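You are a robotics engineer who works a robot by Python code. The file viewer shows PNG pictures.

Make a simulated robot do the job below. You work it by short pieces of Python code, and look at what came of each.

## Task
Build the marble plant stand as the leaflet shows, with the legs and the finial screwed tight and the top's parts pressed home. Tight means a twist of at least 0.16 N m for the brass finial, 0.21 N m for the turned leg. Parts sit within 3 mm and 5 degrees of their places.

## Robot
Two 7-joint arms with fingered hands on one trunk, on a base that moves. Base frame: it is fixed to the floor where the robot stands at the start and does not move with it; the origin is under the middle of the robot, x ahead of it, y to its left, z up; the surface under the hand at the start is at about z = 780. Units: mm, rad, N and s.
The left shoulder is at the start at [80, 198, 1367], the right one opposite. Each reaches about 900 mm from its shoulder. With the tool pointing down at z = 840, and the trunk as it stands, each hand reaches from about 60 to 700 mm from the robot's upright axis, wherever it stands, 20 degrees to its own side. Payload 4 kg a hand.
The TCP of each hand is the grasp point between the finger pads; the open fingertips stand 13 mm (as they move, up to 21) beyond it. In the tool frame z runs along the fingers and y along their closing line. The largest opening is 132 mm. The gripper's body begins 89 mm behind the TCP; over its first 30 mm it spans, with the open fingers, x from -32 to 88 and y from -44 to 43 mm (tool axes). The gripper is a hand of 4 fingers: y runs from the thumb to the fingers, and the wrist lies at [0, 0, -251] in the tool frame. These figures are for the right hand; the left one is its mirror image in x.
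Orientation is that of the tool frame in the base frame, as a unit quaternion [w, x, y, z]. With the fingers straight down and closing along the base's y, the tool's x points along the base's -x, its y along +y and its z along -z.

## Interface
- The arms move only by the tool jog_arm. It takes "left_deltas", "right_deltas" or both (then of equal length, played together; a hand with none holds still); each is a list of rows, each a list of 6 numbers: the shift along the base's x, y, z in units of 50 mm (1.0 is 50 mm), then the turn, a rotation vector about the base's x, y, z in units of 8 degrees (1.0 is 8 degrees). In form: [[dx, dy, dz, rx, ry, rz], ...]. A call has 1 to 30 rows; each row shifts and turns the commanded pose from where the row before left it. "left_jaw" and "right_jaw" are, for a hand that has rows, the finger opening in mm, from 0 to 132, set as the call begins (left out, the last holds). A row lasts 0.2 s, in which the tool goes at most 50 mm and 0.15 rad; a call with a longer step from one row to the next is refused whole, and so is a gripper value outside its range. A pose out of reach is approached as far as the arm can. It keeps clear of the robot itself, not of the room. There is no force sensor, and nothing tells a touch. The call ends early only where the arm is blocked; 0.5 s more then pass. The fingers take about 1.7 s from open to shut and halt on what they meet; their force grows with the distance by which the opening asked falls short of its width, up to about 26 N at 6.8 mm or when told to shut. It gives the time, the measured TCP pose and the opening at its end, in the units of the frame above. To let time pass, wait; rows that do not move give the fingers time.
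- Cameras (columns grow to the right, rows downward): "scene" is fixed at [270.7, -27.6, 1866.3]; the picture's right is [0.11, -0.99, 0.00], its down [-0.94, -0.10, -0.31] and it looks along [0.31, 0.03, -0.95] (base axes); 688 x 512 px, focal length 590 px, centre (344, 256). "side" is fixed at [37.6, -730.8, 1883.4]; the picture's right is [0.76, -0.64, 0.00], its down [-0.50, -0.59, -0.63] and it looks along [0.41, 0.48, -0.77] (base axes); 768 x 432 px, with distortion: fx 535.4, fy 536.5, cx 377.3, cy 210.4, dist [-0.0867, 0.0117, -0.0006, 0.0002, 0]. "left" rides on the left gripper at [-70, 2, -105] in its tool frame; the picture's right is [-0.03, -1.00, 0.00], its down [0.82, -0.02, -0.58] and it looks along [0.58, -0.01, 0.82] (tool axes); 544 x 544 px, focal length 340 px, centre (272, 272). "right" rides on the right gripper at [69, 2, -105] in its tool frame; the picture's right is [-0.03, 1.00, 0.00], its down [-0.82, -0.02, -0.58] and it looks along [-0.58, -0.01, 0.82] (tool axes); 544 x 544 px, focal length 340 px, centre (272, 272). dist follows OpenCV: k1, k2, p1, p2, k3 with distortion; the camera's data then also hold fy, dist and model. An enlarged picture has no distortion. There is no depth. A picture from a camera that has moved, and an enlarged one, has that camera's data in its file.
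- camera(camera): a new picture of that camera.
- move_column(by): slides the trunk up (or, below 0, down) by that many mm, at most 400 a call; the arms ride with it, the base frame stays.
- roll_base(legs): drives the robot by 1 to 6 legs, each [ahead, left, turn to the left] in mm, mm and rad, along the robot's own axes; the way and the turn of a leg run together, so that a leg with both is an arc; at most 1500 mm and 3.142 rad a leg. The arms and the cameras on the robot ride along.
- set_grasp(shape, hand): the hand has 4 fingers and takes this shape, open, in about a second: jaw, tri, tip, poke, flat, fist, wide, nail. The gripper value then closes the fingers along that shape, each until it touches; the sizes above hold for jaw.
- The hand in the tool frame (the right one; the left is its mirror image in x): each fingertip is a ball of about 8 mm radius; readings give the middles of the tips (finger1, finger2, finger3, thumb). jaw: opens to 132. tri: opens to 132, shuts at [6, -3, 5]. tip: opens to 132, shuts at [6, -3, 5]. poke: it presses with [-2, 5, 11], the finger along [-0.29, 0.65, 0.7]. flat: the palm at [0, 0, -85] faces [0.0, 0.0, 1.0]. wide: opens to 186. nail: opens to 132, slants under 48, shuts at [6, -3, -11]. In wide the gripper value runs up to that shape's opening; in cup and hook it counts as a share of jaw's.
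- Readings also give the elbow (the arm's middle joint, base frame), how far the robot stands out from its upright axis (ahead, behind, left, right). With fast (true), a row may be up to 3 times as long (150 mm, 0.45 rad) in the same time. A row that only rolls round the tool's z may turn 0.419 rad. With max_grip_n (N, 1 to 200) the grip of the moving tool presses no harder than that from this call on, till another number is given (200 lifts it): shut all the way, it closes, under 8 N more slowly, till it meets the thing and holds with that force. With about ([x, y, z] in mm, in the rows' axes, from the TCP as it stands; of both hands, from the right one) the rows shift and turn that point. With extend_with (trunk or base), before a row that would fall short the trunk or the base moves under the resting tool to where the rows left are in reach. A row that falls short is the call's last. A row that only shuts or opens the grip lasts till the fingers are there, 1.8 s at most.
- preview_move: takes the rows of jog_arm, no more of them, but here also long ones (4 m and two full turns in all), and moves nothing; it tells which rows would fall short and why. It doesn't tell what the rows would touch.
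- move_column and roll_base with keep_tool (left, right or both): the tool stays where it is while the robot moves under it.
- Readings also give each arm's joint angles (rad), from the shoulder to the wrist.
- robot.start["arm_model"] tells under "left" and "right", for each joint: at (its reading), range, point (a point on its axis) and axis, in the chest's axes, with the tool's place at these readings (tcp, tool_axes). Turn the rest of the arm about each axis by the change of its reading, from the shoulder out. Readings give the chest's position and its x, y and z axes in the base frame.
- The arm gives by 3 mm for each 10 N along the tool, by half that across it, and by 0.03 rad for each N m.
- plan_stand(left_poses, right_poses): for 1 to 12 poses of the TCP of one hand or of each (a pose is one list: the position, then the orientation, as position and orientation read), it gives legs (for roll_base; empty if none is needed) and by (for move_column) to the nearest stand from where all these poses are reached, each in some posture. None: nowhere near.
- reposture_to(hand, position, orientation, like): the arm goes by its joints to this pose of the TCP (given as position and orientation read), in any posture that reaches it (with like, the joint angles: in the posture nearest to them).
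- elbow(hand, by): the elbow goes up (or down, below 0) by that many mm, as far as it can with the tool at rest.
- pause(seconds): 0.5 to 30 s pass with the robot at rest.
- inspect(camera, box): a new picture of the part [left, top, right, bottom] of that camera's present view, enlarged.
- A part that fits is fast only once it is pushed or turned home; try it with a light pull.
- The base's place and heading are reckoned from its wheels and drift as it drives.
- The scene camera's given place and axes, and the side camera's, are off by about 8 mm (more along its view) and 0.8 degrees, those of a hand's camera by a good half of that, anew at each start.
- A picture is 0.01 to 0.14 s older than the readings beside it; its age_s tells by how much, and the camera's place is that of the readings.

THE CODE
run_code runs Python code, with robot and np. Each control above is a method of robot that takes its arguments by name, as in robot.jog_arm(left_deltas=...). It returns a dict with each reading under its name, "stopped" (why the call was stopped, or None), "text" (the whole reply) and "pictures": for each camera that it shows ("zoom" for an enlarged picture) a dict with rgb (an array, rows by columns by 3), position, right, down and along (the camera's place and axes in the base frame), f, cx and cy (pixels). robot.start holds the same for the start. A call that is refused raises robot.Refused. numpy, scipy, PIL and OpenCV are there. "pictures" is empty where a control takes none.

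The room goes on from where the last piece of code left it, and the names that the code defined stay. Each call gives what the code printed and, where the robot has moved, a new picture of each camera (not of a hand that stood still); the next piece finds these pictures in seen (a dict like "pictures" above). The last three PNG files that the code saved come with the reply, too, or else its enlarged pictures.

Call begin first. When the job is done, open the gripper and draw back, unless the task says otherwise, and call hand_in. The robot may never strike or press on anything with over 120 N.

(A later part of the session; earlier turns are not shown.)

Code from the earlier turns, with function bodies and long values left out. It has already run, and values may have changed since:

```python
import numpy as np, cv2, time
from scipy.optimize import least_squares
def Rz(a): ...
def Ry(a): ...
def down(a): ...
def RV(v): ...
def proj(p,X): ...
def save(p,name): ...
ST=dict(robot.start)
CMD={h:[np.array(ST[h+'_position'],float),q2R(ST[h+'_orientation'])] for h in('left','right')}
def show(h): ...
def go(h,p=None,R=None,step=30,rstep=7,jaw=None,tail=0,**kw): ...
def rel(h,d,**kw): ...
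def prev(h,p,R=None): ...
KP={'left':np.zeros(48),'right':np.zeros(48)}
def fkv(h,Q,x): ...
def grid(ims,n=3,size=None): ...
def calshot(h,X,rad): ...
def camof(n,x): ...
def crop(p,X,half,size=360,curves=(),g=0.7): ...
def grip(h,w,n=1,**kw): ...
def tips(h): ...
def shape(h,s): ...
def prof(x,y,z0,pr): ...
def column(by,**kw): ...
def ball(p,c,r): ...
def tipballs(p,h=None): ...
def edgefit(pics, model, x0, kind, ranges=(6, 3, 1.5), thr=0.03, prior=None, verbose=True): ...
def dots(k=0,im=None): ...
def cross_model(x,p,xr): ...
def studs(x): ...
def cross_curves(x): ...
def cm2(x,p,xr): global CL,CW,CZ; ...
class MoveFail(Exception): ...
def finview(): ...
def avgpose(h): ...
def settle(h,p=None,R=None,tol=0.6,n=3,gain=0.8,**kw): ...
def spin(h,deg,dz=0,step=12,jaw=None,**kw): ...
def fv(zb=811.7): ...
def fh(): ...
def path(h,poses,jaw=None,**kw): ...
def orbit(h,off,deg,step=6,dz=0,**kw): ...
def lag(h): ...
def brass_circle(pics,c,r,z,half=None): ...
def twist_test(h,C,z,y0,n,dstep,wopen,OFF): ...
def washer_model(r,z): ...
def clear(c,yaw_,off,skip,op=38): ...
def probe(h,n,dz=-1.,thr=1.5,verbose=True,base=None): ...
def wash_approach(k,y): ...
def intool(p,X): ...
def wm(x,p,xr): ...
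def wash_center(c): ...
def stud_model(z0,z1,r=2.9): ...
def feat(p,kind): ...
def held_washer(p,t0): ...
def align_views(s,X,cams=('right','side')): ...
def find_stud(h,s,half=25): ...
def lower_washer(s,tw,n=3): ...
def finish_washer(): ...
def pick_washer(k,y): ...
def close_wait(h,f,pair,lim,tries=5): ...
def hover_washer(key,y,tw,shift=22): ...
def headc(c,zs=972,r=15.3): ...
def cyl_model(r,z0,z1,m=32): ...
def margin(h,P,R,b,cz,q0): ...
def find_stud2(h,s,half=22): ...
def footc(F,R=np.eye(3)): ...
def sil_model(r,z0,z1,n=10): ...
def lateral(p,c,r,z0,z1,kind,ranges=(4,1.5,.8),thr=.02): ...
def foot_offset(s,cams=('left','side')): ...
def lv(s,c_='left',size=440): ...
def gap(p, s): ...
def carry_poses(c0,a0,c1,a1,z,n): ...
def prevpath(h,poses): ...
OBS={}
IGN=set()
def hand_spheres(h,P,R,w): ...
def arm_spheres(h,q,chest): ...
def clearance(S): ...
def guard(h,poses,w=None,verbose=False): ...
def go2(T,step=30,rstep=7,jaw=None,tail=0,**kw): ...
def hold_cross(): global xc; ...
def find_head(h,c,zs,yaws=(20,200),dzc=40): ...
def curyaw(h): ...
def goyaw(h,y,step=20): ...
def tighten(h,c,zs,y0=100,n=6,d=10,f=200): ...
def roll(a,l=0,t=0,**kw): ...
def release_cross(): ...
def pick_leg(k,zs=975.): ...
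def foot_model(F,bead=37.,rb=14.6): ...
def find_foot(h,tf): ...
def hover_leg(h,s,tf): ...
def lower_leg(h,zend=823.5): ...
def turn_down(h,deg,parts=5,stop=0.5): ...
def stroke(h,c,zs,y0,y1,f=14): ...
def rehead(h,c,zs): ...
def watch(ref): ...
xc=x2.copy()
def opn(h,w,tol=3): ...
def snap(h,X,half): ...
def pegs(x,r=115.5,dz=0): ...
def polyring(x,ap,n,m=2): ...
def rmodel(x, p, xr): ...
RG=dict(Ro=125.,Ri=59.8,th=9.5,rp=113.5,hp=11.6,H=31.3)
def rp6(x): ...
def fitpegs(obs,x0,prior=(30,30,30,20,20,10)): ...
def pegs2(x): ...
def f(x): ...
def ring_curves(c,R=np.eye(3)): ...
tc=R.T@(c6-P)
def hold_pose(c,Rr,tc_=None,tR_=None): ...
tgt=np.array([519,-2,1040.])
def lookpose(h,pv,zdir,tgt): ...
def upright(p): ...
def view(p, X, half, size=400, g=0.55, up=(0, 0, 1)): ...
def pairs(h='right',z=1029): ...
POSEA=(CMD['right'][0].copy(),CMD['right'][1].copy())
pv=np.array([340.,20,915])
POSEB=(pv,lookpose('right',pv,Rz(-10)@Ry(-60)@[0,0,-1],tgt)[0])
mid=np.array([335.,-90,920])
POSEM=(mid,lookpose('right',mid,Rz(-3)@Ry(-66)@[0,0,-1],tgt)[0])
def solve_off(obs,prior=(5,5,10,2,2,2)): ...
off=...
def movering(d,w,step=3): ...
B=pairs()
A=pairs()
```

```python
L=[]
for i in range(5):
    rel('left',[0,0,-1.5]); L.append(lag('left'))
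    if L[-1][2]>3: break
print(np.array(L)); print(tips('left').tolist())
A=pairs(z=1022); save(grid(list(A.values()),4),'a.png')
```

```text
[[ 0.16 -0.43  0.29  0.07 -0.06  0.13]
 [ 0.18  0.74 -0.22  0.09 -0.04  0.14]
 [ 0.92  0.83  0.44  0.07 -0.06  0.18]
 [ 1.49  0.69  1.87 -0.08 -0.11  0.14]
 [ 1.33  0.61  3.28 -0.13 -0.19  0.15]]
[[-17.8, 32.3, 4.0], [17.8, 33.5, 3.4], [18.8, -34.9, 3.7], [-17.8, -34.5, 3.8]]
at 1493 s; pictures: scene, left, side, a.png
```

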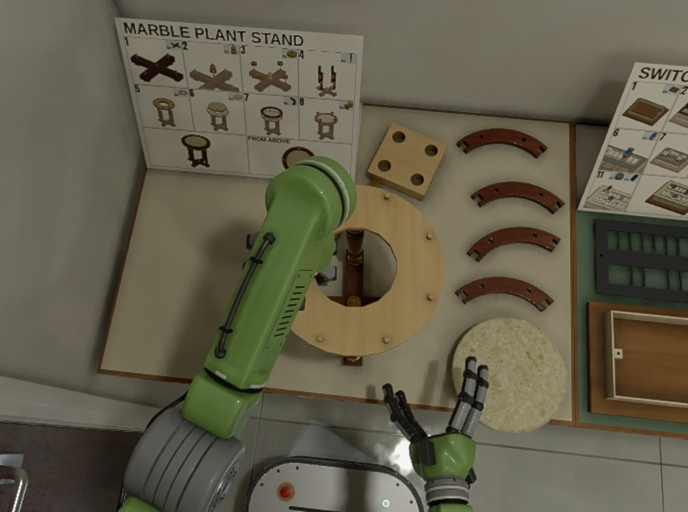

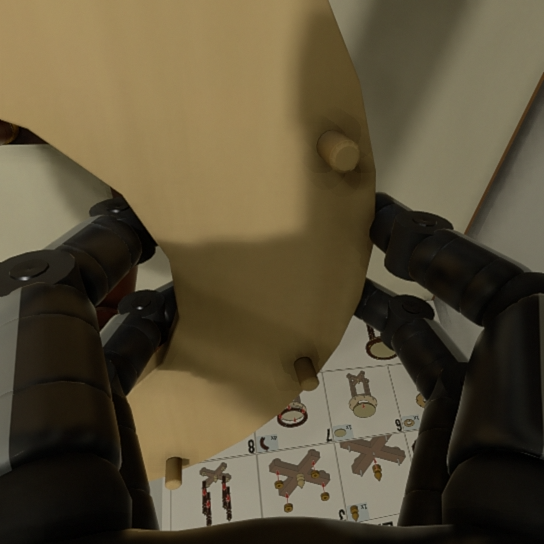

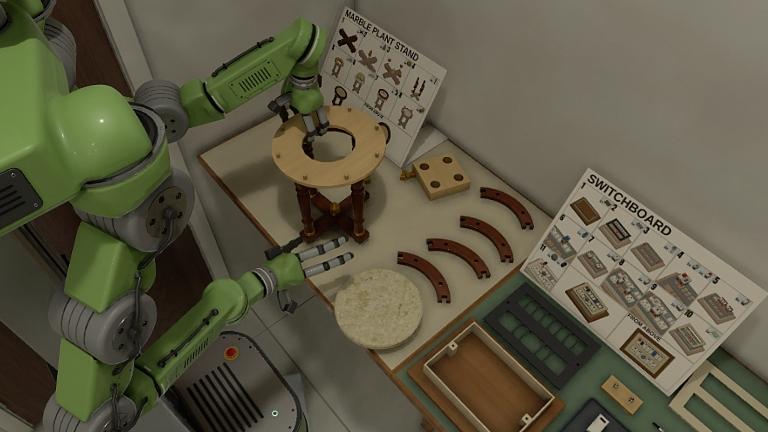

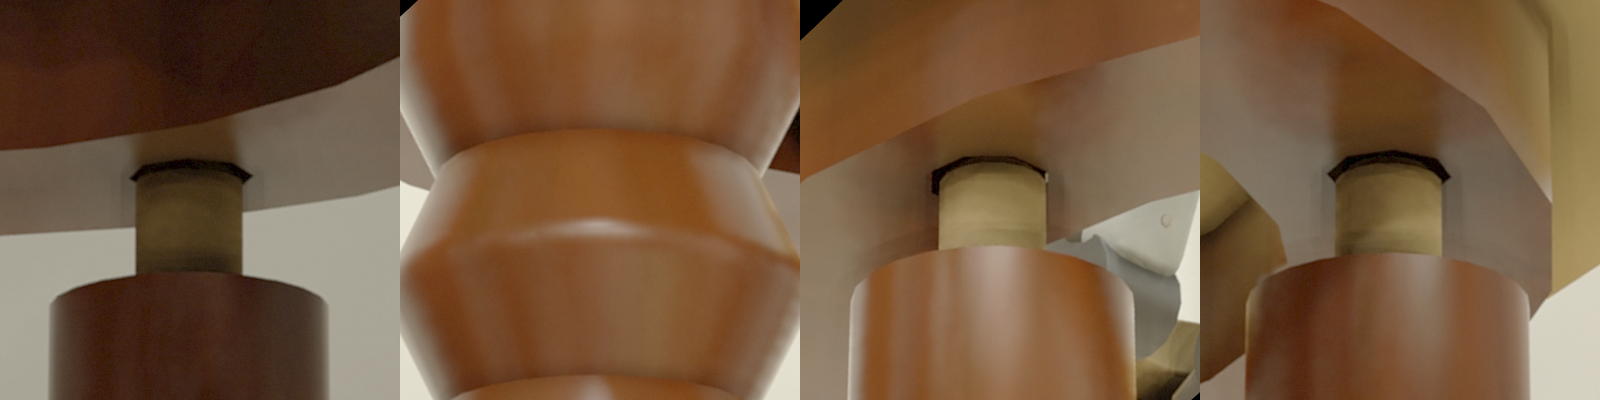

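```python
go('right',*POSEM); show('left')
A=pairs(z=1022); save(grid(list(A.values()),4),'a.png')
```

```text
left pos [ 508.3   93.8 1043.6] yaw -173.9 zax [-0.014, 0.187, -0.982] err [0.14 0.62 1.18] rot err(deg) [-0.28 -0.17  0.23] w 54.2 q [-0.354, -0.094, 1.473, 0.592, 1.74, 2.765, 0.728]
at 1494 s; pictures: scene, right, side, a.png
```

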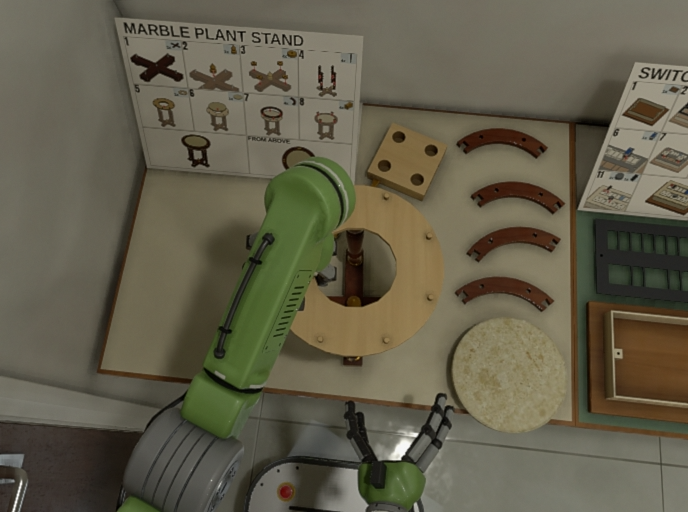

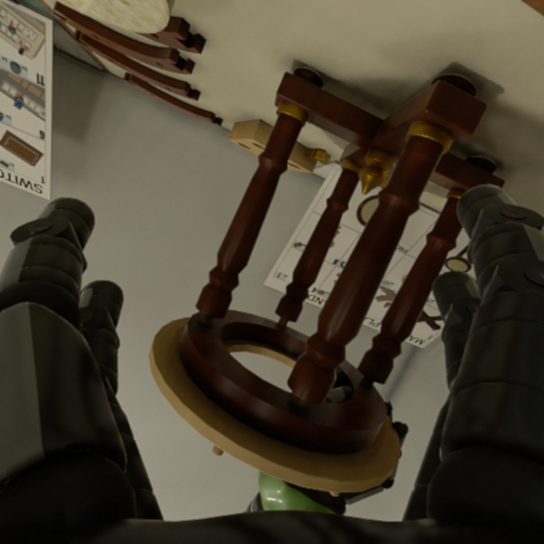

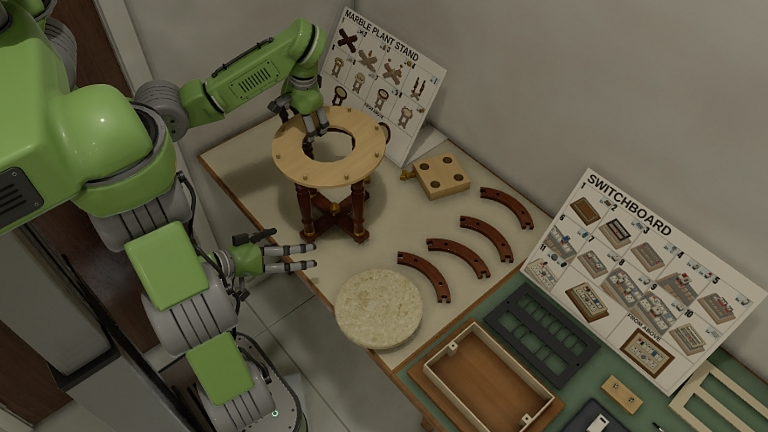

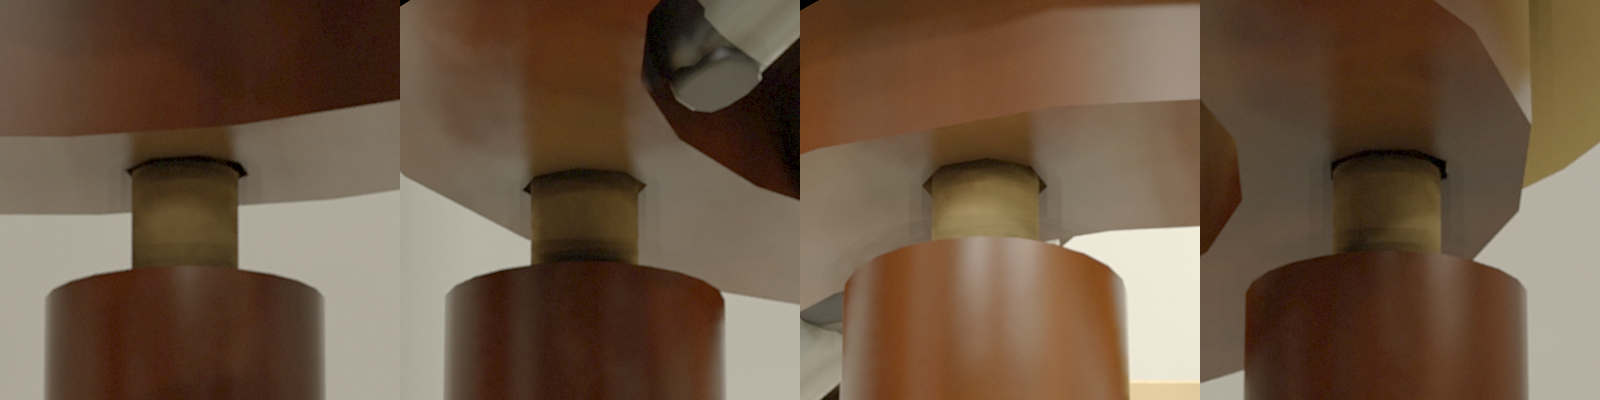

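```python
L=[]
for i in range(3):
    movering([0,0,-1.5],[.4 if i<2 else 0,0,0]); L.append(lag('left'))
    if L[-1][2]>4: break
print(np.array(L)); print(tips('left').tolist())
A=pairs(z=1020); save(grid(list(A.values()),4),'a.png')
```

```text
[[ 0.28  0.34  1.76 -0.46 -0.03  0.18]
 [ 0.2   0.02  0.55  0.01  0.13  0.21]
 [ 0.66  0.1   0.97  0.08 -0.03  0.23]]
[[-17.8, 32.3, 4.0], [18.0, 32.2, 4.2], [18.8, -34.9, 3.7], [-17.8, -34.5, 3.8]]
at 1496 s; pictures: scene, left, side, a.png
```

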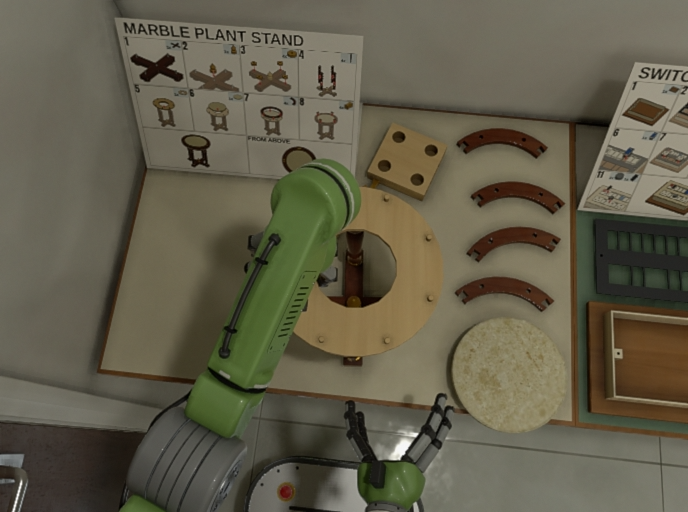

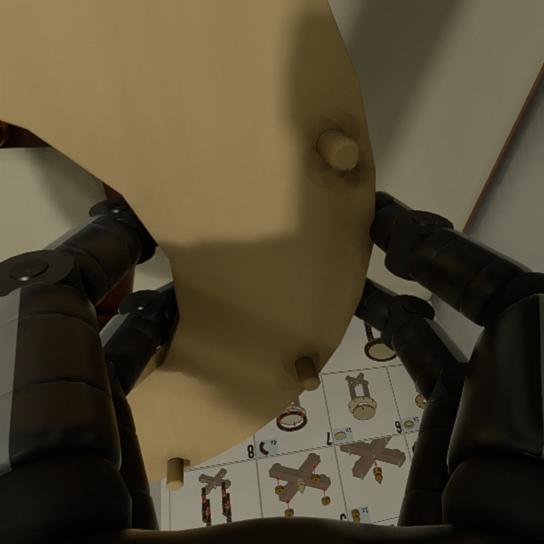

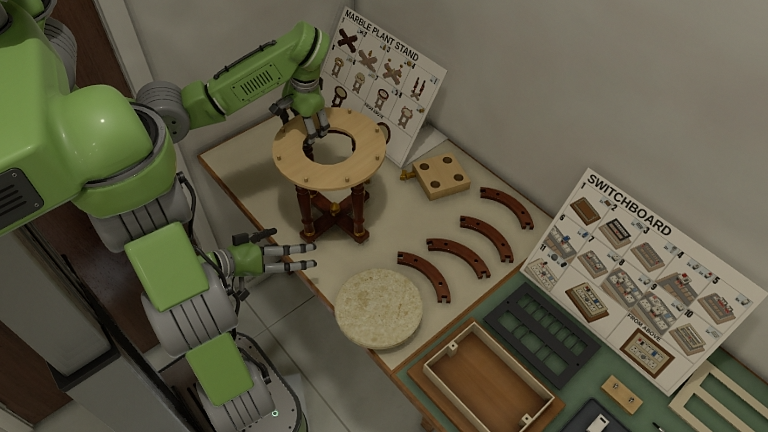

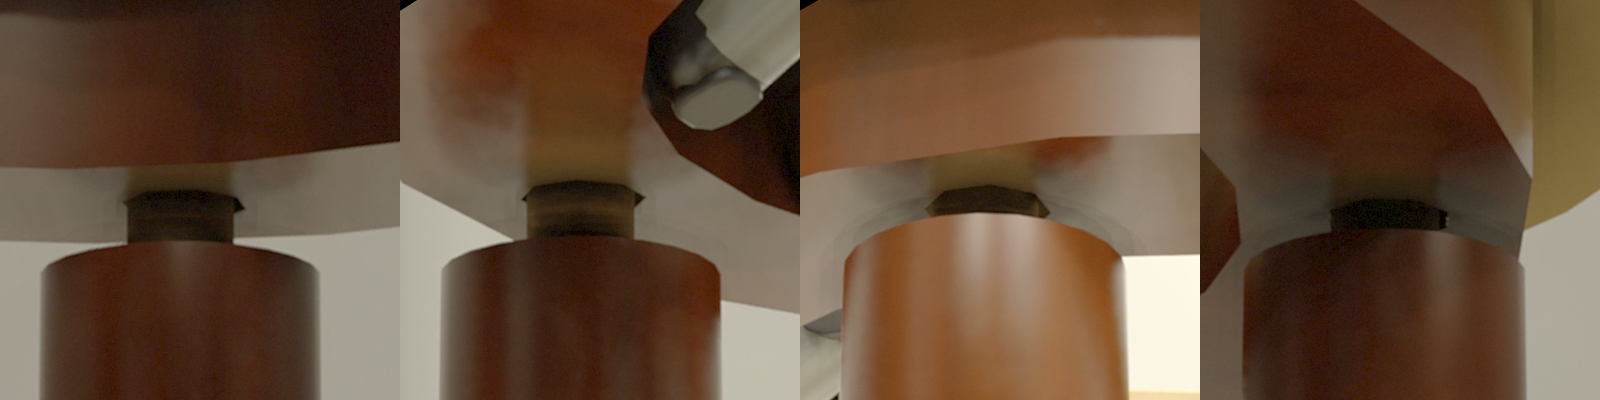

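```python
L=[]
for i in range(8):
    movering([0,0,-1.5],[-.3 if i<2 else 0,0,0]); L.append(lag('left'))
    if L[-1][2]>3.5: break
print(np.array(L)); print(tips('left').tolist(),CMD['left'][0])
A=pairs(z=1014); save(grid(list(A.values()),4),'a.png')
```

```text
[[ 0.44  0.03  1.29  0.32  0.    0.22]
 [ 0.31 -0.42  1.88  0.2  -0.    0.06]
 [ 0.61 -0.56  1.46  0.15 -0.11 -0.  ]
 [ 1.34 -0.39  2.53  0.17 -0.09  0.07]
 [ 0.59  0.04  1.51  0.14  0.    0.04]
 [ 0.9   0.63  2.07 -0.04 -0.01  0.23]
 [ 0.86  0.68  3.25 -0.02 -0.08  0.2 ]
 [ 1.03  0.94  4.11 -0.05 -0.14  0.2 ]]
[[-17.8, 32.3, 4.0], [18.0, 32.2, 4.2], [18.8, -34.9, 3.7], [-17.8, -34.5, 3.8]] [ 508.16   93.1  1026.24]
at 1501 s; pictures: scene, left, side, a.png
```

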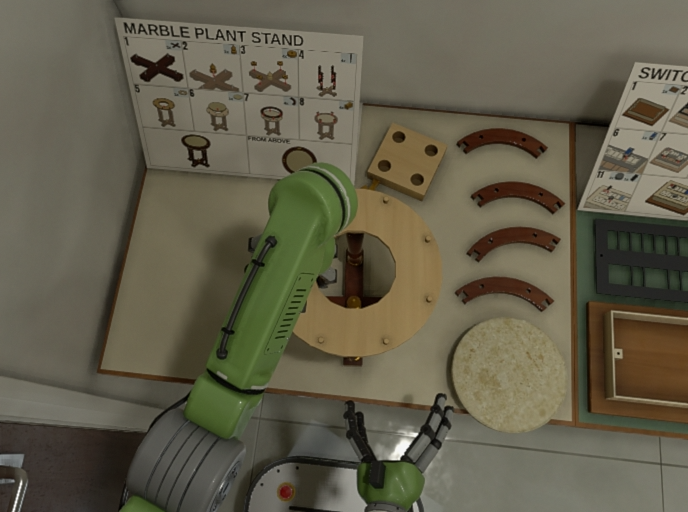

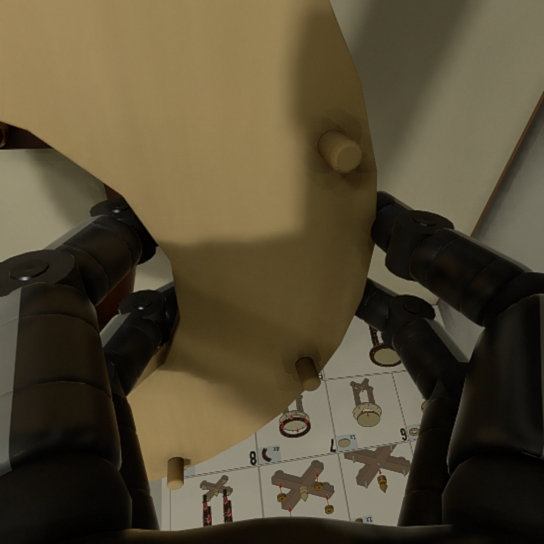

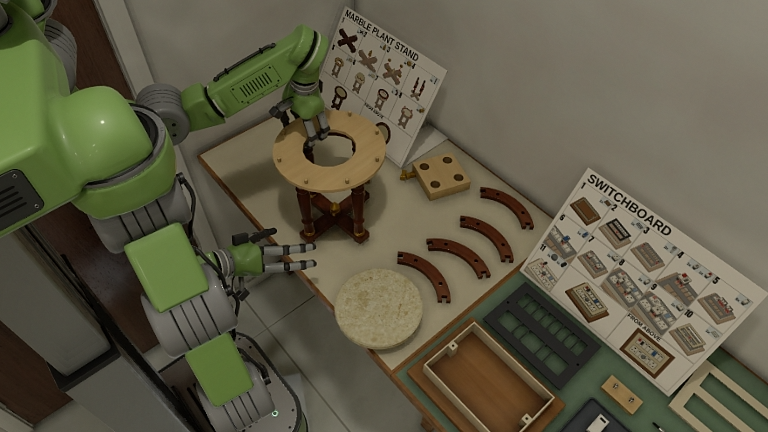

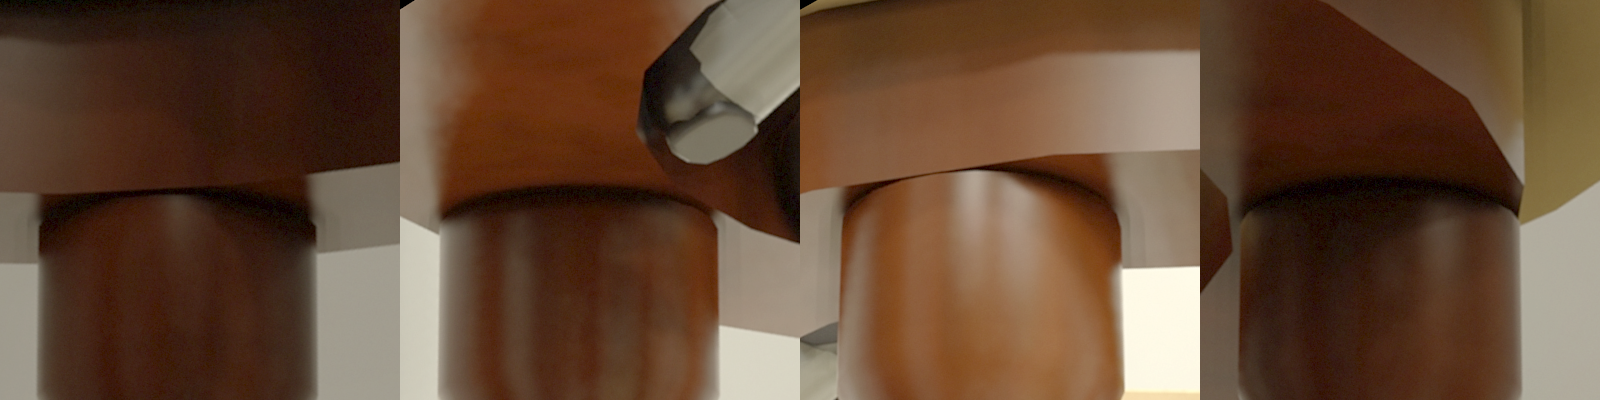

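```python
rel('left',[0,0,3]); opn('left',96)
P,R=CMD['left']; go('left',P-42*R[:,2],None,step=8); show('left')
A=pairs(z=1014); save(grid(list(A.values()),4),'a.png')
```

```text
open 94.9 [ 55.7  56.2 -56.  -56.4] 0
left pos [ 509.3   82.6 1070.9] yaw -174.0 zax [-0.018, 0.194, -0.981] err [ 0.47 -2.32  0.47] rot err(deg) [-0.03  0.09  0.13] w 95.3 q [-0.372, -0.04, 1.583, 0.431, 1.689, 2.815, 0.695]
at 1505 s; pictures: scene, left, side, a.png
```

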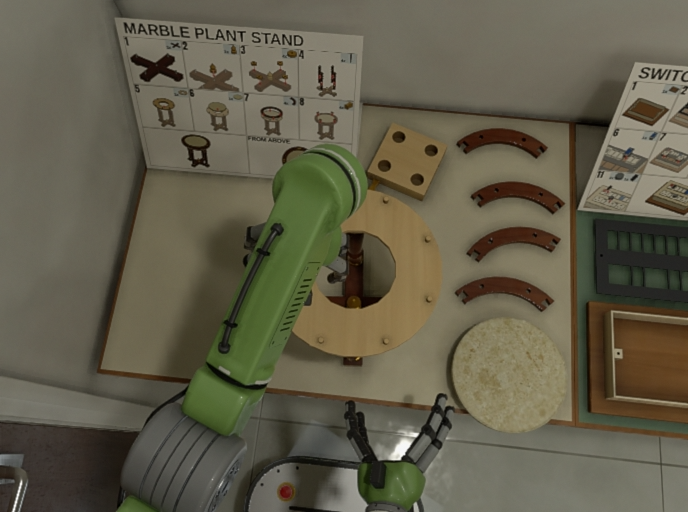

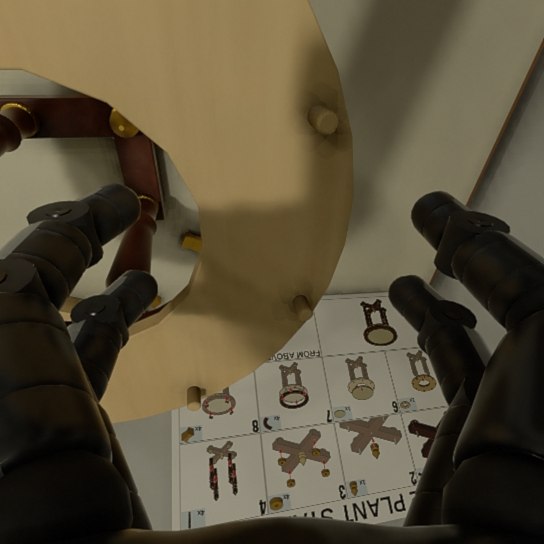

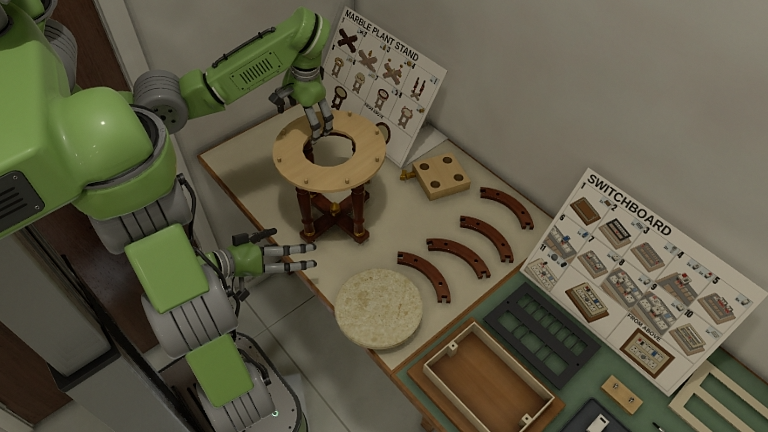

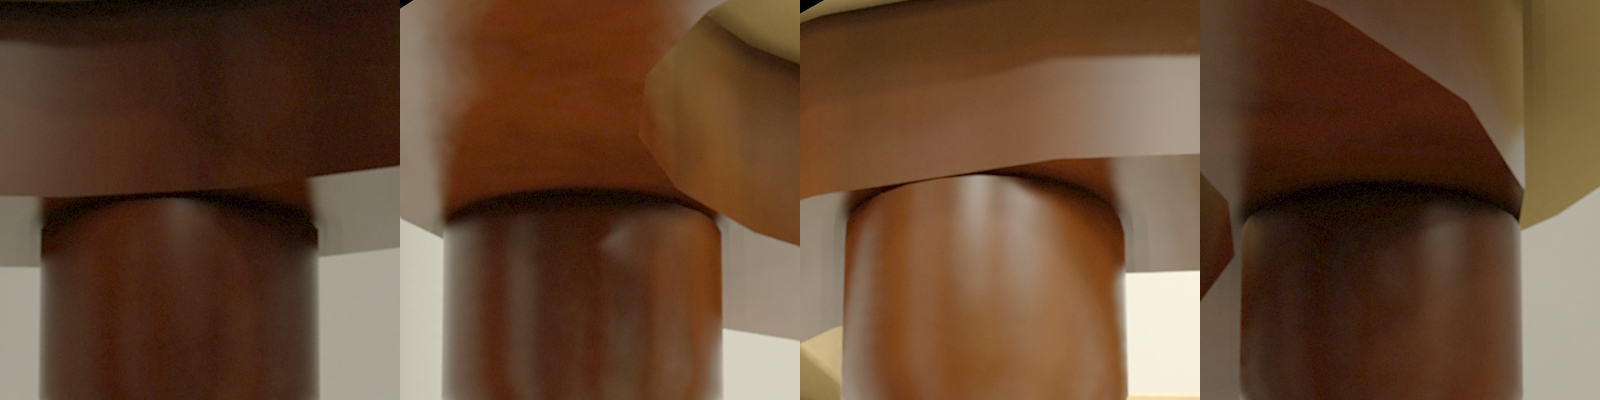

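```python
OBS.clear(); OBS['stand']=(xc[0],xc[1],126,1000,1043); OBS['legs']=(xc[0],xc[1],105,780,1010)
def press(h,xy,zc,F=30,R=None,dz=2.,maxd=22,up=10,verbose=True):
    IGN.update(OBS)
    try:
        settle(h,np.r_[xy,zc+5],R,step=10,n=2); L=[]
        while True:
            rel(h,[0,0,-dz]); l=lag(h); L.append((CMD[h][0][2]+l[2],l[2]))
            if l[2]>F*.3 or CMD[h][0][2]<zc-maxd or np.hypot(l[0],l[1])>5: break
        if verbose: print('z',np.round([a for a,b in L],1),'\nlag',np.round([b for a,b in L],1),'end',l,'tips',tips(h)[:,1:].ravel())
        grip(h,ST[h+'_jawcmd'] if h+'_jawcmd' in ST else 0,n=2)
        go(h,np.r_[xy,zc+up],None,step=6)
    finally: IGN.clear()
    return L
column(40,keep_tool='both')
rel('left',[0,0,10]); go('left',None,down(185.8),jaw=0,max_grip_n=200); grip('left',0,n=3)
def onstand(r,a): return xc[:2]+(Rz(xc[2]+a)@[r,0,0])[:2]
L=press('left',onstand(82,90),1058.6)
A=pairs(z=1014); save(grid(list(A.values()),4),'a.png')
```

```text
chest [8.4, -4.2, 1406.3] []
z [1061.1 1059.4 1057.4 1057.  1056.7 1056.3 1056.2 1055.9 1055.8] 
lag [-0.5 -0.2 -0.2  1.4  3.1  4.7  6.6  8.3 10.2] end [ 0.48 -0.53 10.16 -0.11 -0.55 -0.28] tips [ 4.3  4.9  4.4  4.8 -4.6  5.  -4.6  3.7]
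at 1517 s; pictures: scene, left, side, a.png
```

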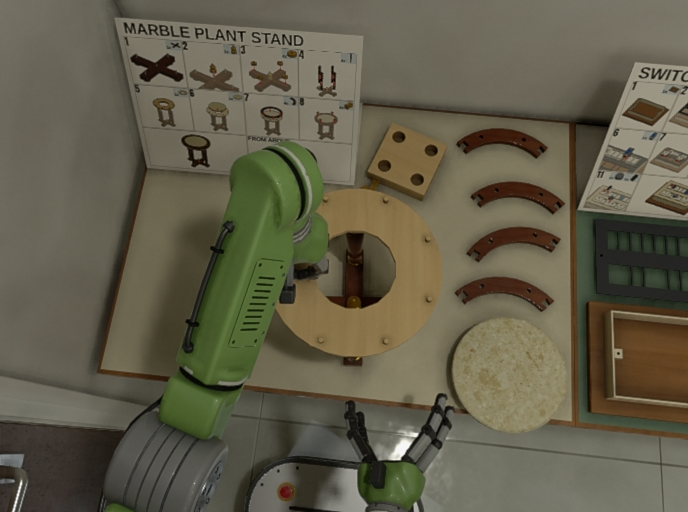

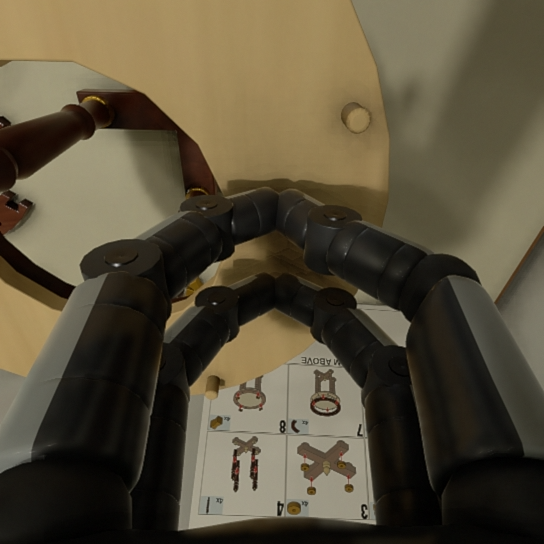

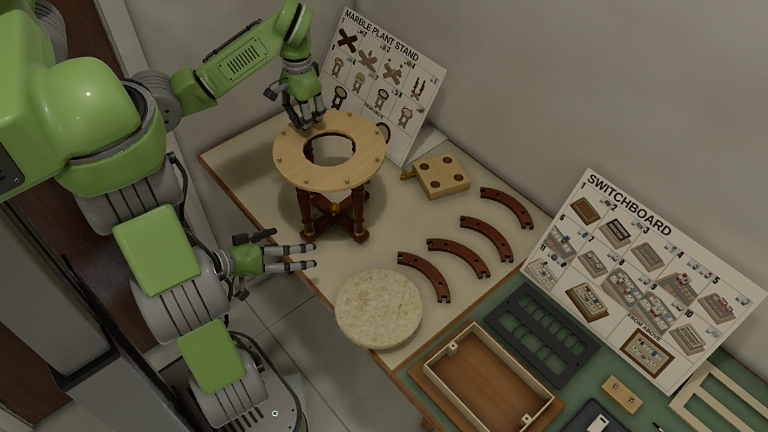

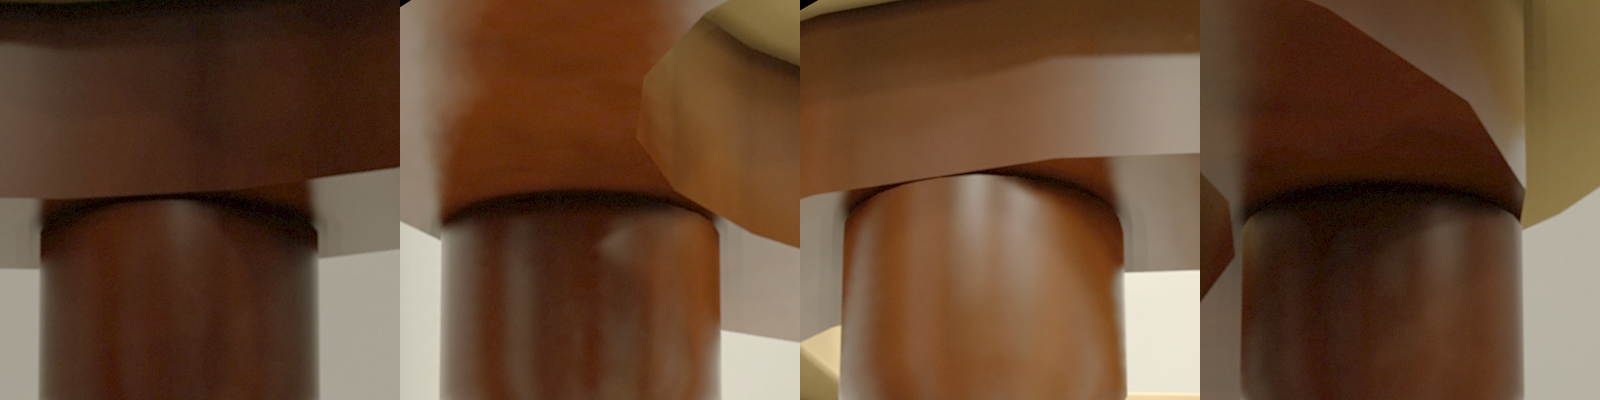

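```python
for a in(0,270,180):
    go('left',np.r_[CMD['left'][0][:2],1074],None)
    print(prev('left',np.r_[onstand(80,a),1074]))
    go('left',np.r_[onstand(80,a),1074],None)
    L=press('left',onstand(80,a),1057.5)
A=pairs(z=1014); save(grid(list(A.values()),4),'a.png')
```

```text
/3 every row is in reach
z [1060.4 1058.2 1057.2 1056.9 1056.8 1056.  1056.5 1056.9] 
lag [-0.1 -0.3  0.7  2.4  4.3  5.5  8.  10.4] end [ 0.08 -0.97 10.35 -0.17 -0.25 -0.12] tips [ 4.3  4.9  4.4  4.8 -4.6  5.  -4.6  3.7]
/3 every row is in reach
z [1060.5 1057.8 1057.3 1057.  1057.1 1057.  1056.9 1057. ] 
lag [-0.  -0.7  0.8  2.5  4.6  6.5  8.4 10.5] end [-0.17 -1.17 10.46 -0.1  -0.41 -0.21] tips [ 4.3  4.9  4.4  4.8 -4.6  5.  -4.6  3.7]
/3 every row is in reach
z [1060.6 1058.1 1057.6 1057.8 1058.  1057.7 1057.7] 
lag [ 0.1 -0.4  1.1  3.3  5.5  7.2  9.2] end [-0.65  0.26  9.18 -0.08 -0.4   0.33] tips [ 4.3  4.9  4.4  4.8 -4.6  5.  -4.6  3.7]
at 1546 s; pictures: scene, left, side, a.png
```

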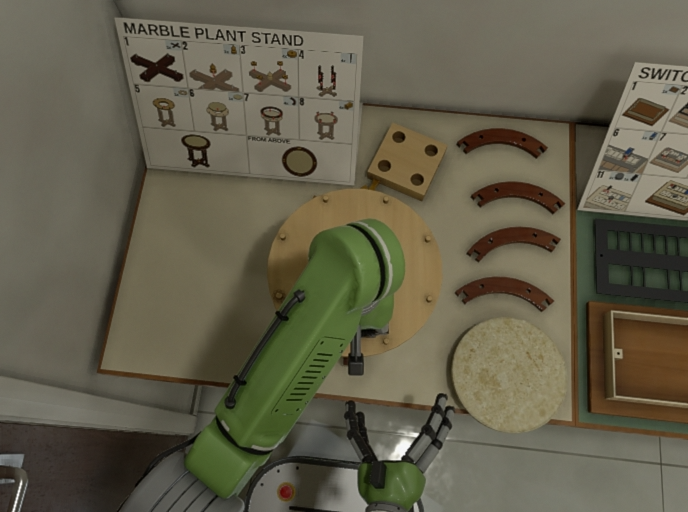

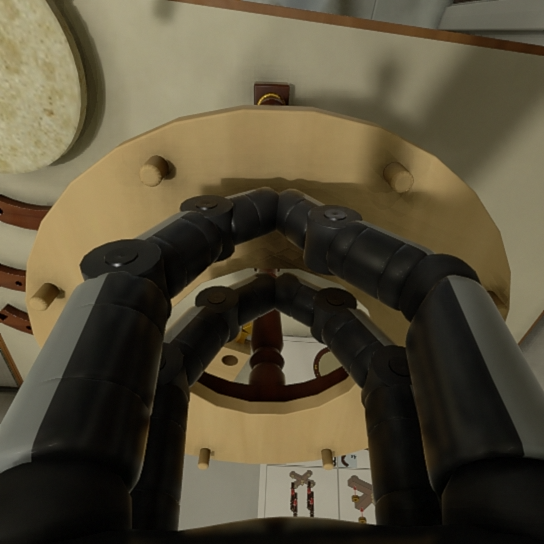

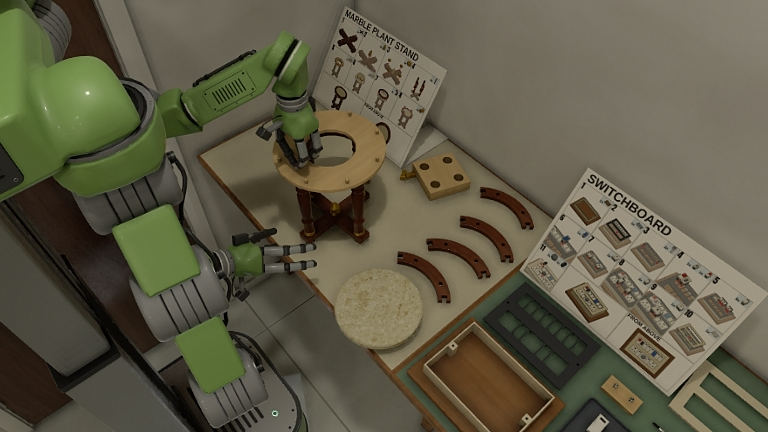

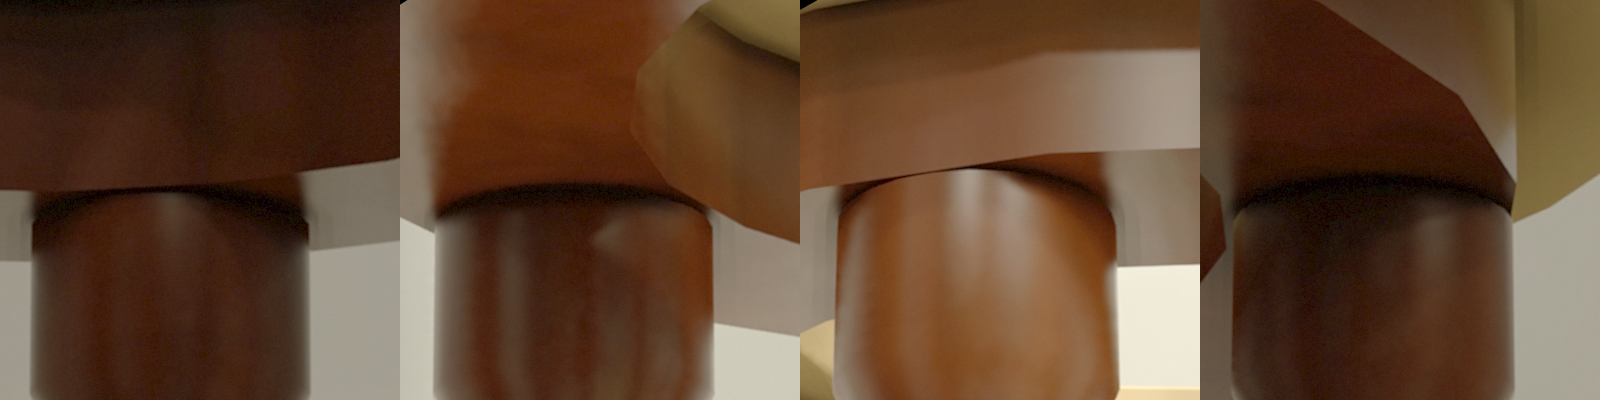

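```python
go('left',np.r_[CMD['left'][0][:2],1075],None); go('left',[500,95,1080],None); go('left',[519,140,1080],None); goyaw('left',90)
go('right',[350,-190,940],POSEA[1]); go('right',[430,-240,1000],down(40)); go('right',[480,-240,1075],down(40)); goyaw('right',90)
show('left'); show('right'); print(ST['chest position'],ST['trunk travel left (down, up)'])
roll(34); column(ST['trunk travel left (down, up)'][1]-8,keep_tool='both')
go2({'left':([519,95,1085],down(90)),'right':([519,-99,1085],down(90))},jaw={'left':132,'right':132}); show('left'); show('right'); print(ST['chest position'])
```

```text
['right hand out of reach, approached as far as the arm can: row 4 (row 4: joint 7 at its end (1 is at the shoulder); short by 19.0 mm and 0.052 rad)']
Traceback (most recent call last):
  File "code154", line 3, in <module>
    go('right',[350,-190,940],POSEA[1]); go('right',[430,-240,1000],down(40)); go('right',[480,-240,1075],down(40)); goyaw('right',90)
    ~~^^^^^^^^^^^^^^^^^^^^^^^^^^^^^^^^^
MoveFail
at 1552 s; pictures: scene, right, left, side
```

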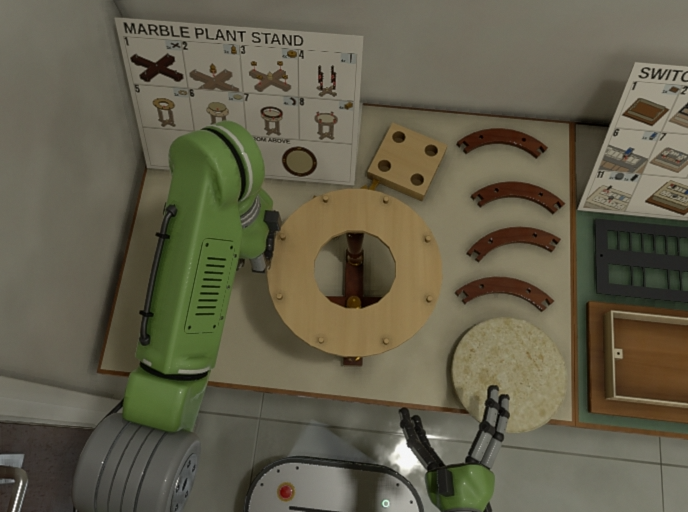

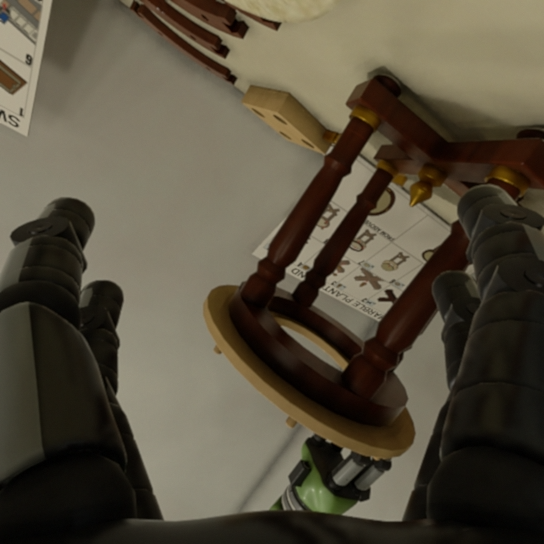

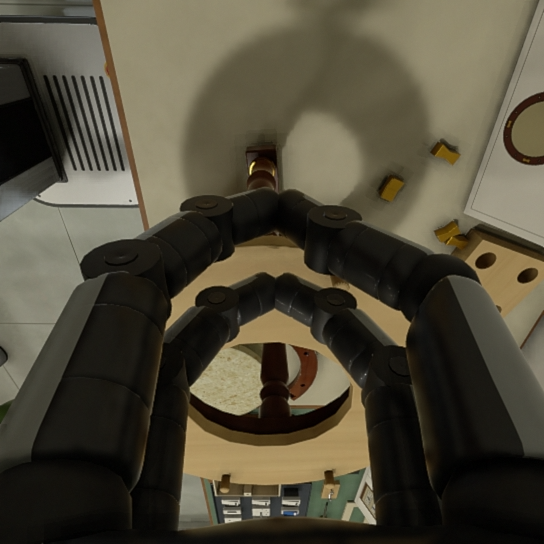

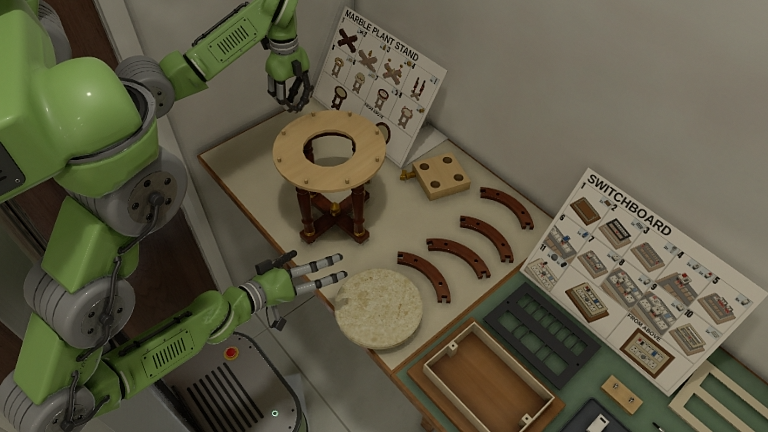

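```python
show('right')
for p_,R_ in(([400,-200,960],Ry(-40)@down(40)),([420,-230,1000],down(40)),([420,-230,1000],down(80)),([400,-180,950],POSEA[1])):
    print(p_,prev('right',p_,R_)[:200])
```

```text
right pos [ 347.7 -170.7  935.9] yaw 41.2 zax [0.94, 0.094, -0.329] err [-0.02 -0.2  -0.63] rot err(deg) [ 0.01 -0.03 -0.03] w 131.6 q [-0.243, -0.822, -0.176, 2.161, 1.086, 0.19, 2.967]
[400, -200, 960] /4 right hand would fall short: row 1, 2, 3, 4 (row 1: joint 3, 7 at its end (1 is at the shoulder); short by 8.0 mm and 0.07 rad; another posture of the arm reaches the last pose; with extend_with th
[420, -230, 1000] /9 right hand would fall short: row 1, 2, 3, 4, 5, 6, 7, 8, 9 (row 1: joint 2, 7 at its end (1 is at the shoulder); short by 3.0 mm and 0.035 rad; another posture of the arm reaches the last pose; wit
[420, -230, 1000] /10 right hand would fall short: row 1, 2, 3, 4, 5, 6, 7, 8, 9, 10 (row 1: the arm would meet the robot's body; short by 6.0 mm and 0.07 rad; another posture of the arm reaches the last pose; with ext
[400, -180, 950] /2 right hand would fall short: row 1, 2 (row 1: joint 7 at its end (1 is at the shoulder); short by 22.0 mm and 0.035 rad; no clear posture reaches the last pose from here; it does with the base 100.
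at 1552 s; pictures: scene, side
```

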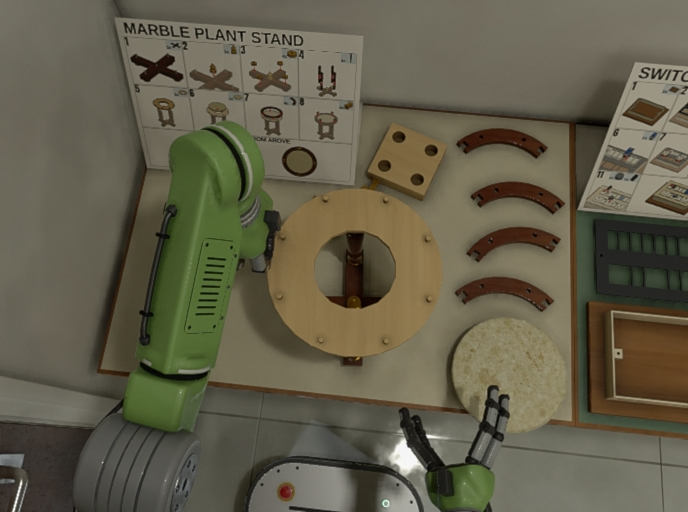

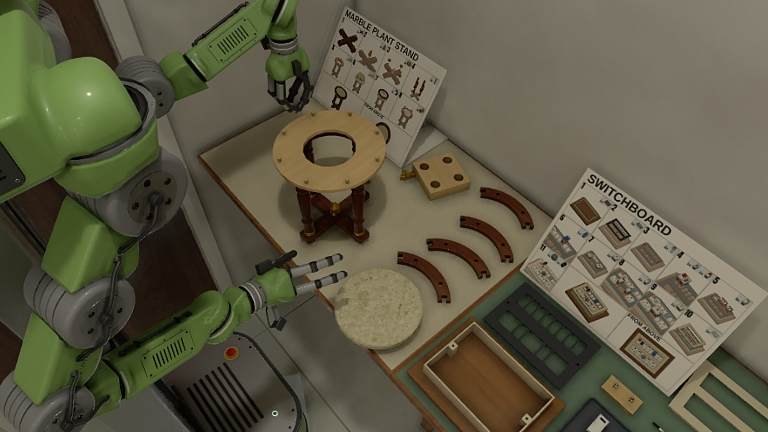

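```python
OBS['marble']=(425,-286,97,780,824)
def jpath(h,qs,n=14):
    chest=np.array(ST['chest position']); A_=np.array(ST['chest axes']).T; U,_,V_=np.linalg.svd(A_); A_=U@V_
    q0=np.array(ST[h+'_joint angles']); o=[]
    for q1 in qs:
        for t in np.linspace(0,1,n+1)[1:]:
            q=q0+(np.array(q1)-q0)*t; p,r=fkv(h,q[None],KP[h]); P=A_@p[0]+chest; R=A_@r[0]
            S=np.vstack([hand_spheres(h,P,R,ST[h+'_width']),arm_spheres(h,q,chest)]); o.append((P,R,clearance(S)[0],(S[:,2]-S[:,3]).min()))
        q0=np.array(q1)
    return o
J=jpath('right',[[-0.1,-0.9,0.1,2.05,1.75,1.0,1.9],[0.1,-0.55,0.9,1.35,1.95,2.5,0.0]],n=14)
for j in J[::2]: print(j[0].round(),j[1][:,2],j[2],round(j[3]))
print(prevpath('right',[j[:2] for j in J]))
```

```text
[ 352. -185.  942.] [ 0.95  0.04 -0.31] 88.8 876
[ 357. -215.  949.] [ 0.95 -0.09 -0.29] 70.2 881
[ 357. -246.  950.] [ 0.93 -0.21 -0.29] 58.7 881
[ 351. -276.  947.] [ 0.89 -0.33 -0.31] 52.4 876
[ 339. -303.  939.] [ 0.83 -0.44 -0.35] 43.4 867
[ 323. -326.  927.] [ 0.74 -0.53 -0.41] 30.7 855
[ 303. -343.  911.] [ 0.65 -0.59 -0.48] 26.0 839
[ 293. -360.  896.] [ 0.52 -0.66 -0.54] 17.1 823
[ 292. -374.  883.] [ 0.36 -0.72 -0.59] 12.5 810
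[ 291. -376.  872.] [ 0.21 -0.72 -0.66] 18.4 802
[ 292. -368.  863.] [ 0.06 -0.68 -0.73] 20.6 799
[ 298. -349.  859.] [-0.07 -0.58 -0.81] 20.1 802
[ 310. -322.  862.] [-0.17 -0.44 -0.88] 21.8 816
[ 328. -289.  874.] [-0.23 -0.27 -0.94] 36.0 843
every row is in reach
at 1552 s; pictures: scene, side
```

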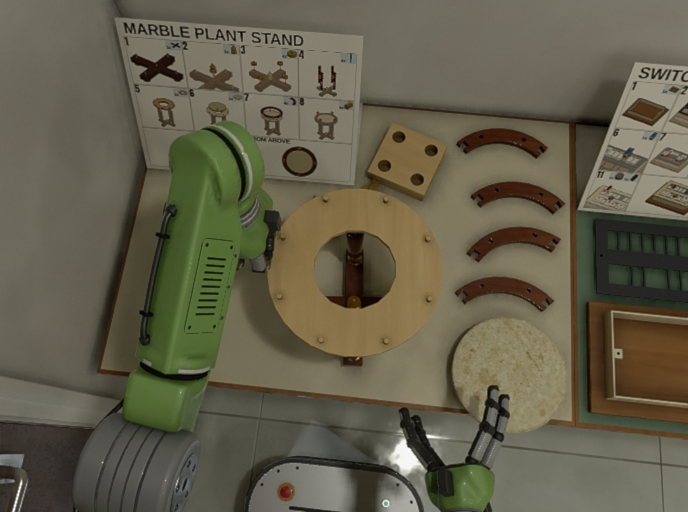

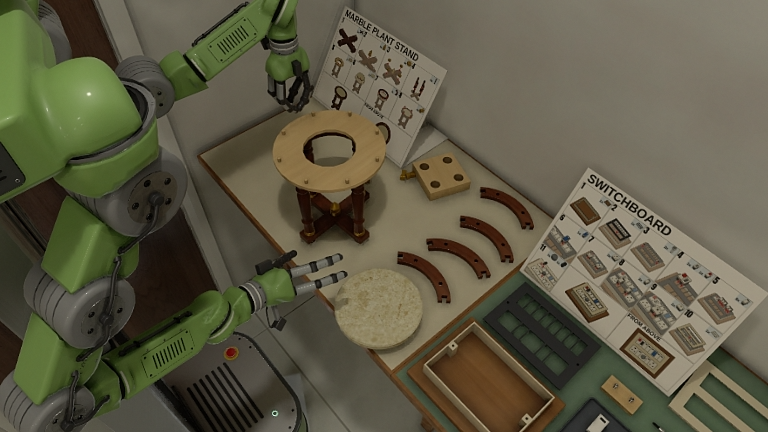

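```python
path('right',[j[:2] for j in J[:8]],jaw=60); show('right')
print(prev('right',[440,-290,1000],down(20)))
go('right',[440,-290,1000],down(20)); show('right')
```

```text
right pos [ 345.  -291.2  944.1] yaw 19.5 zax [0.861, -0.387, -0.331] err [-0.63 -1.17  0.64] rot err(deg) [-0.    0.04 -0.01] w 59.5 q [-0.124, -0.813, -0.119, 2.155, 1.487, 0.611, 2.344]
/9 right hand would fall short: row 3, 4, 5, 6, 7, 8, 9 (row 3: the arm would meet the robot's body; short by 11.0 mm and 0.122 rad; another posture of the arm reaches the last pose; with extend_with the robot looks for a place from which the rows are in reach)
["right hand out of reach, approached as far as the arm can: row 3 (row 3: the arm would meet the robot's body; short by 5.0 mm and 0.07 rad)"]
Traceback (most recent call last):
  File "code157", line 4, in <module>
    go('right',[440,-290,1000],down(20)); show('right')
    ~~^^^^^^^^^^^^^^^^^^^^^^^^^^^^^^^^^^
MoveFail
at 1556 s; pictures: scene, right, side
```

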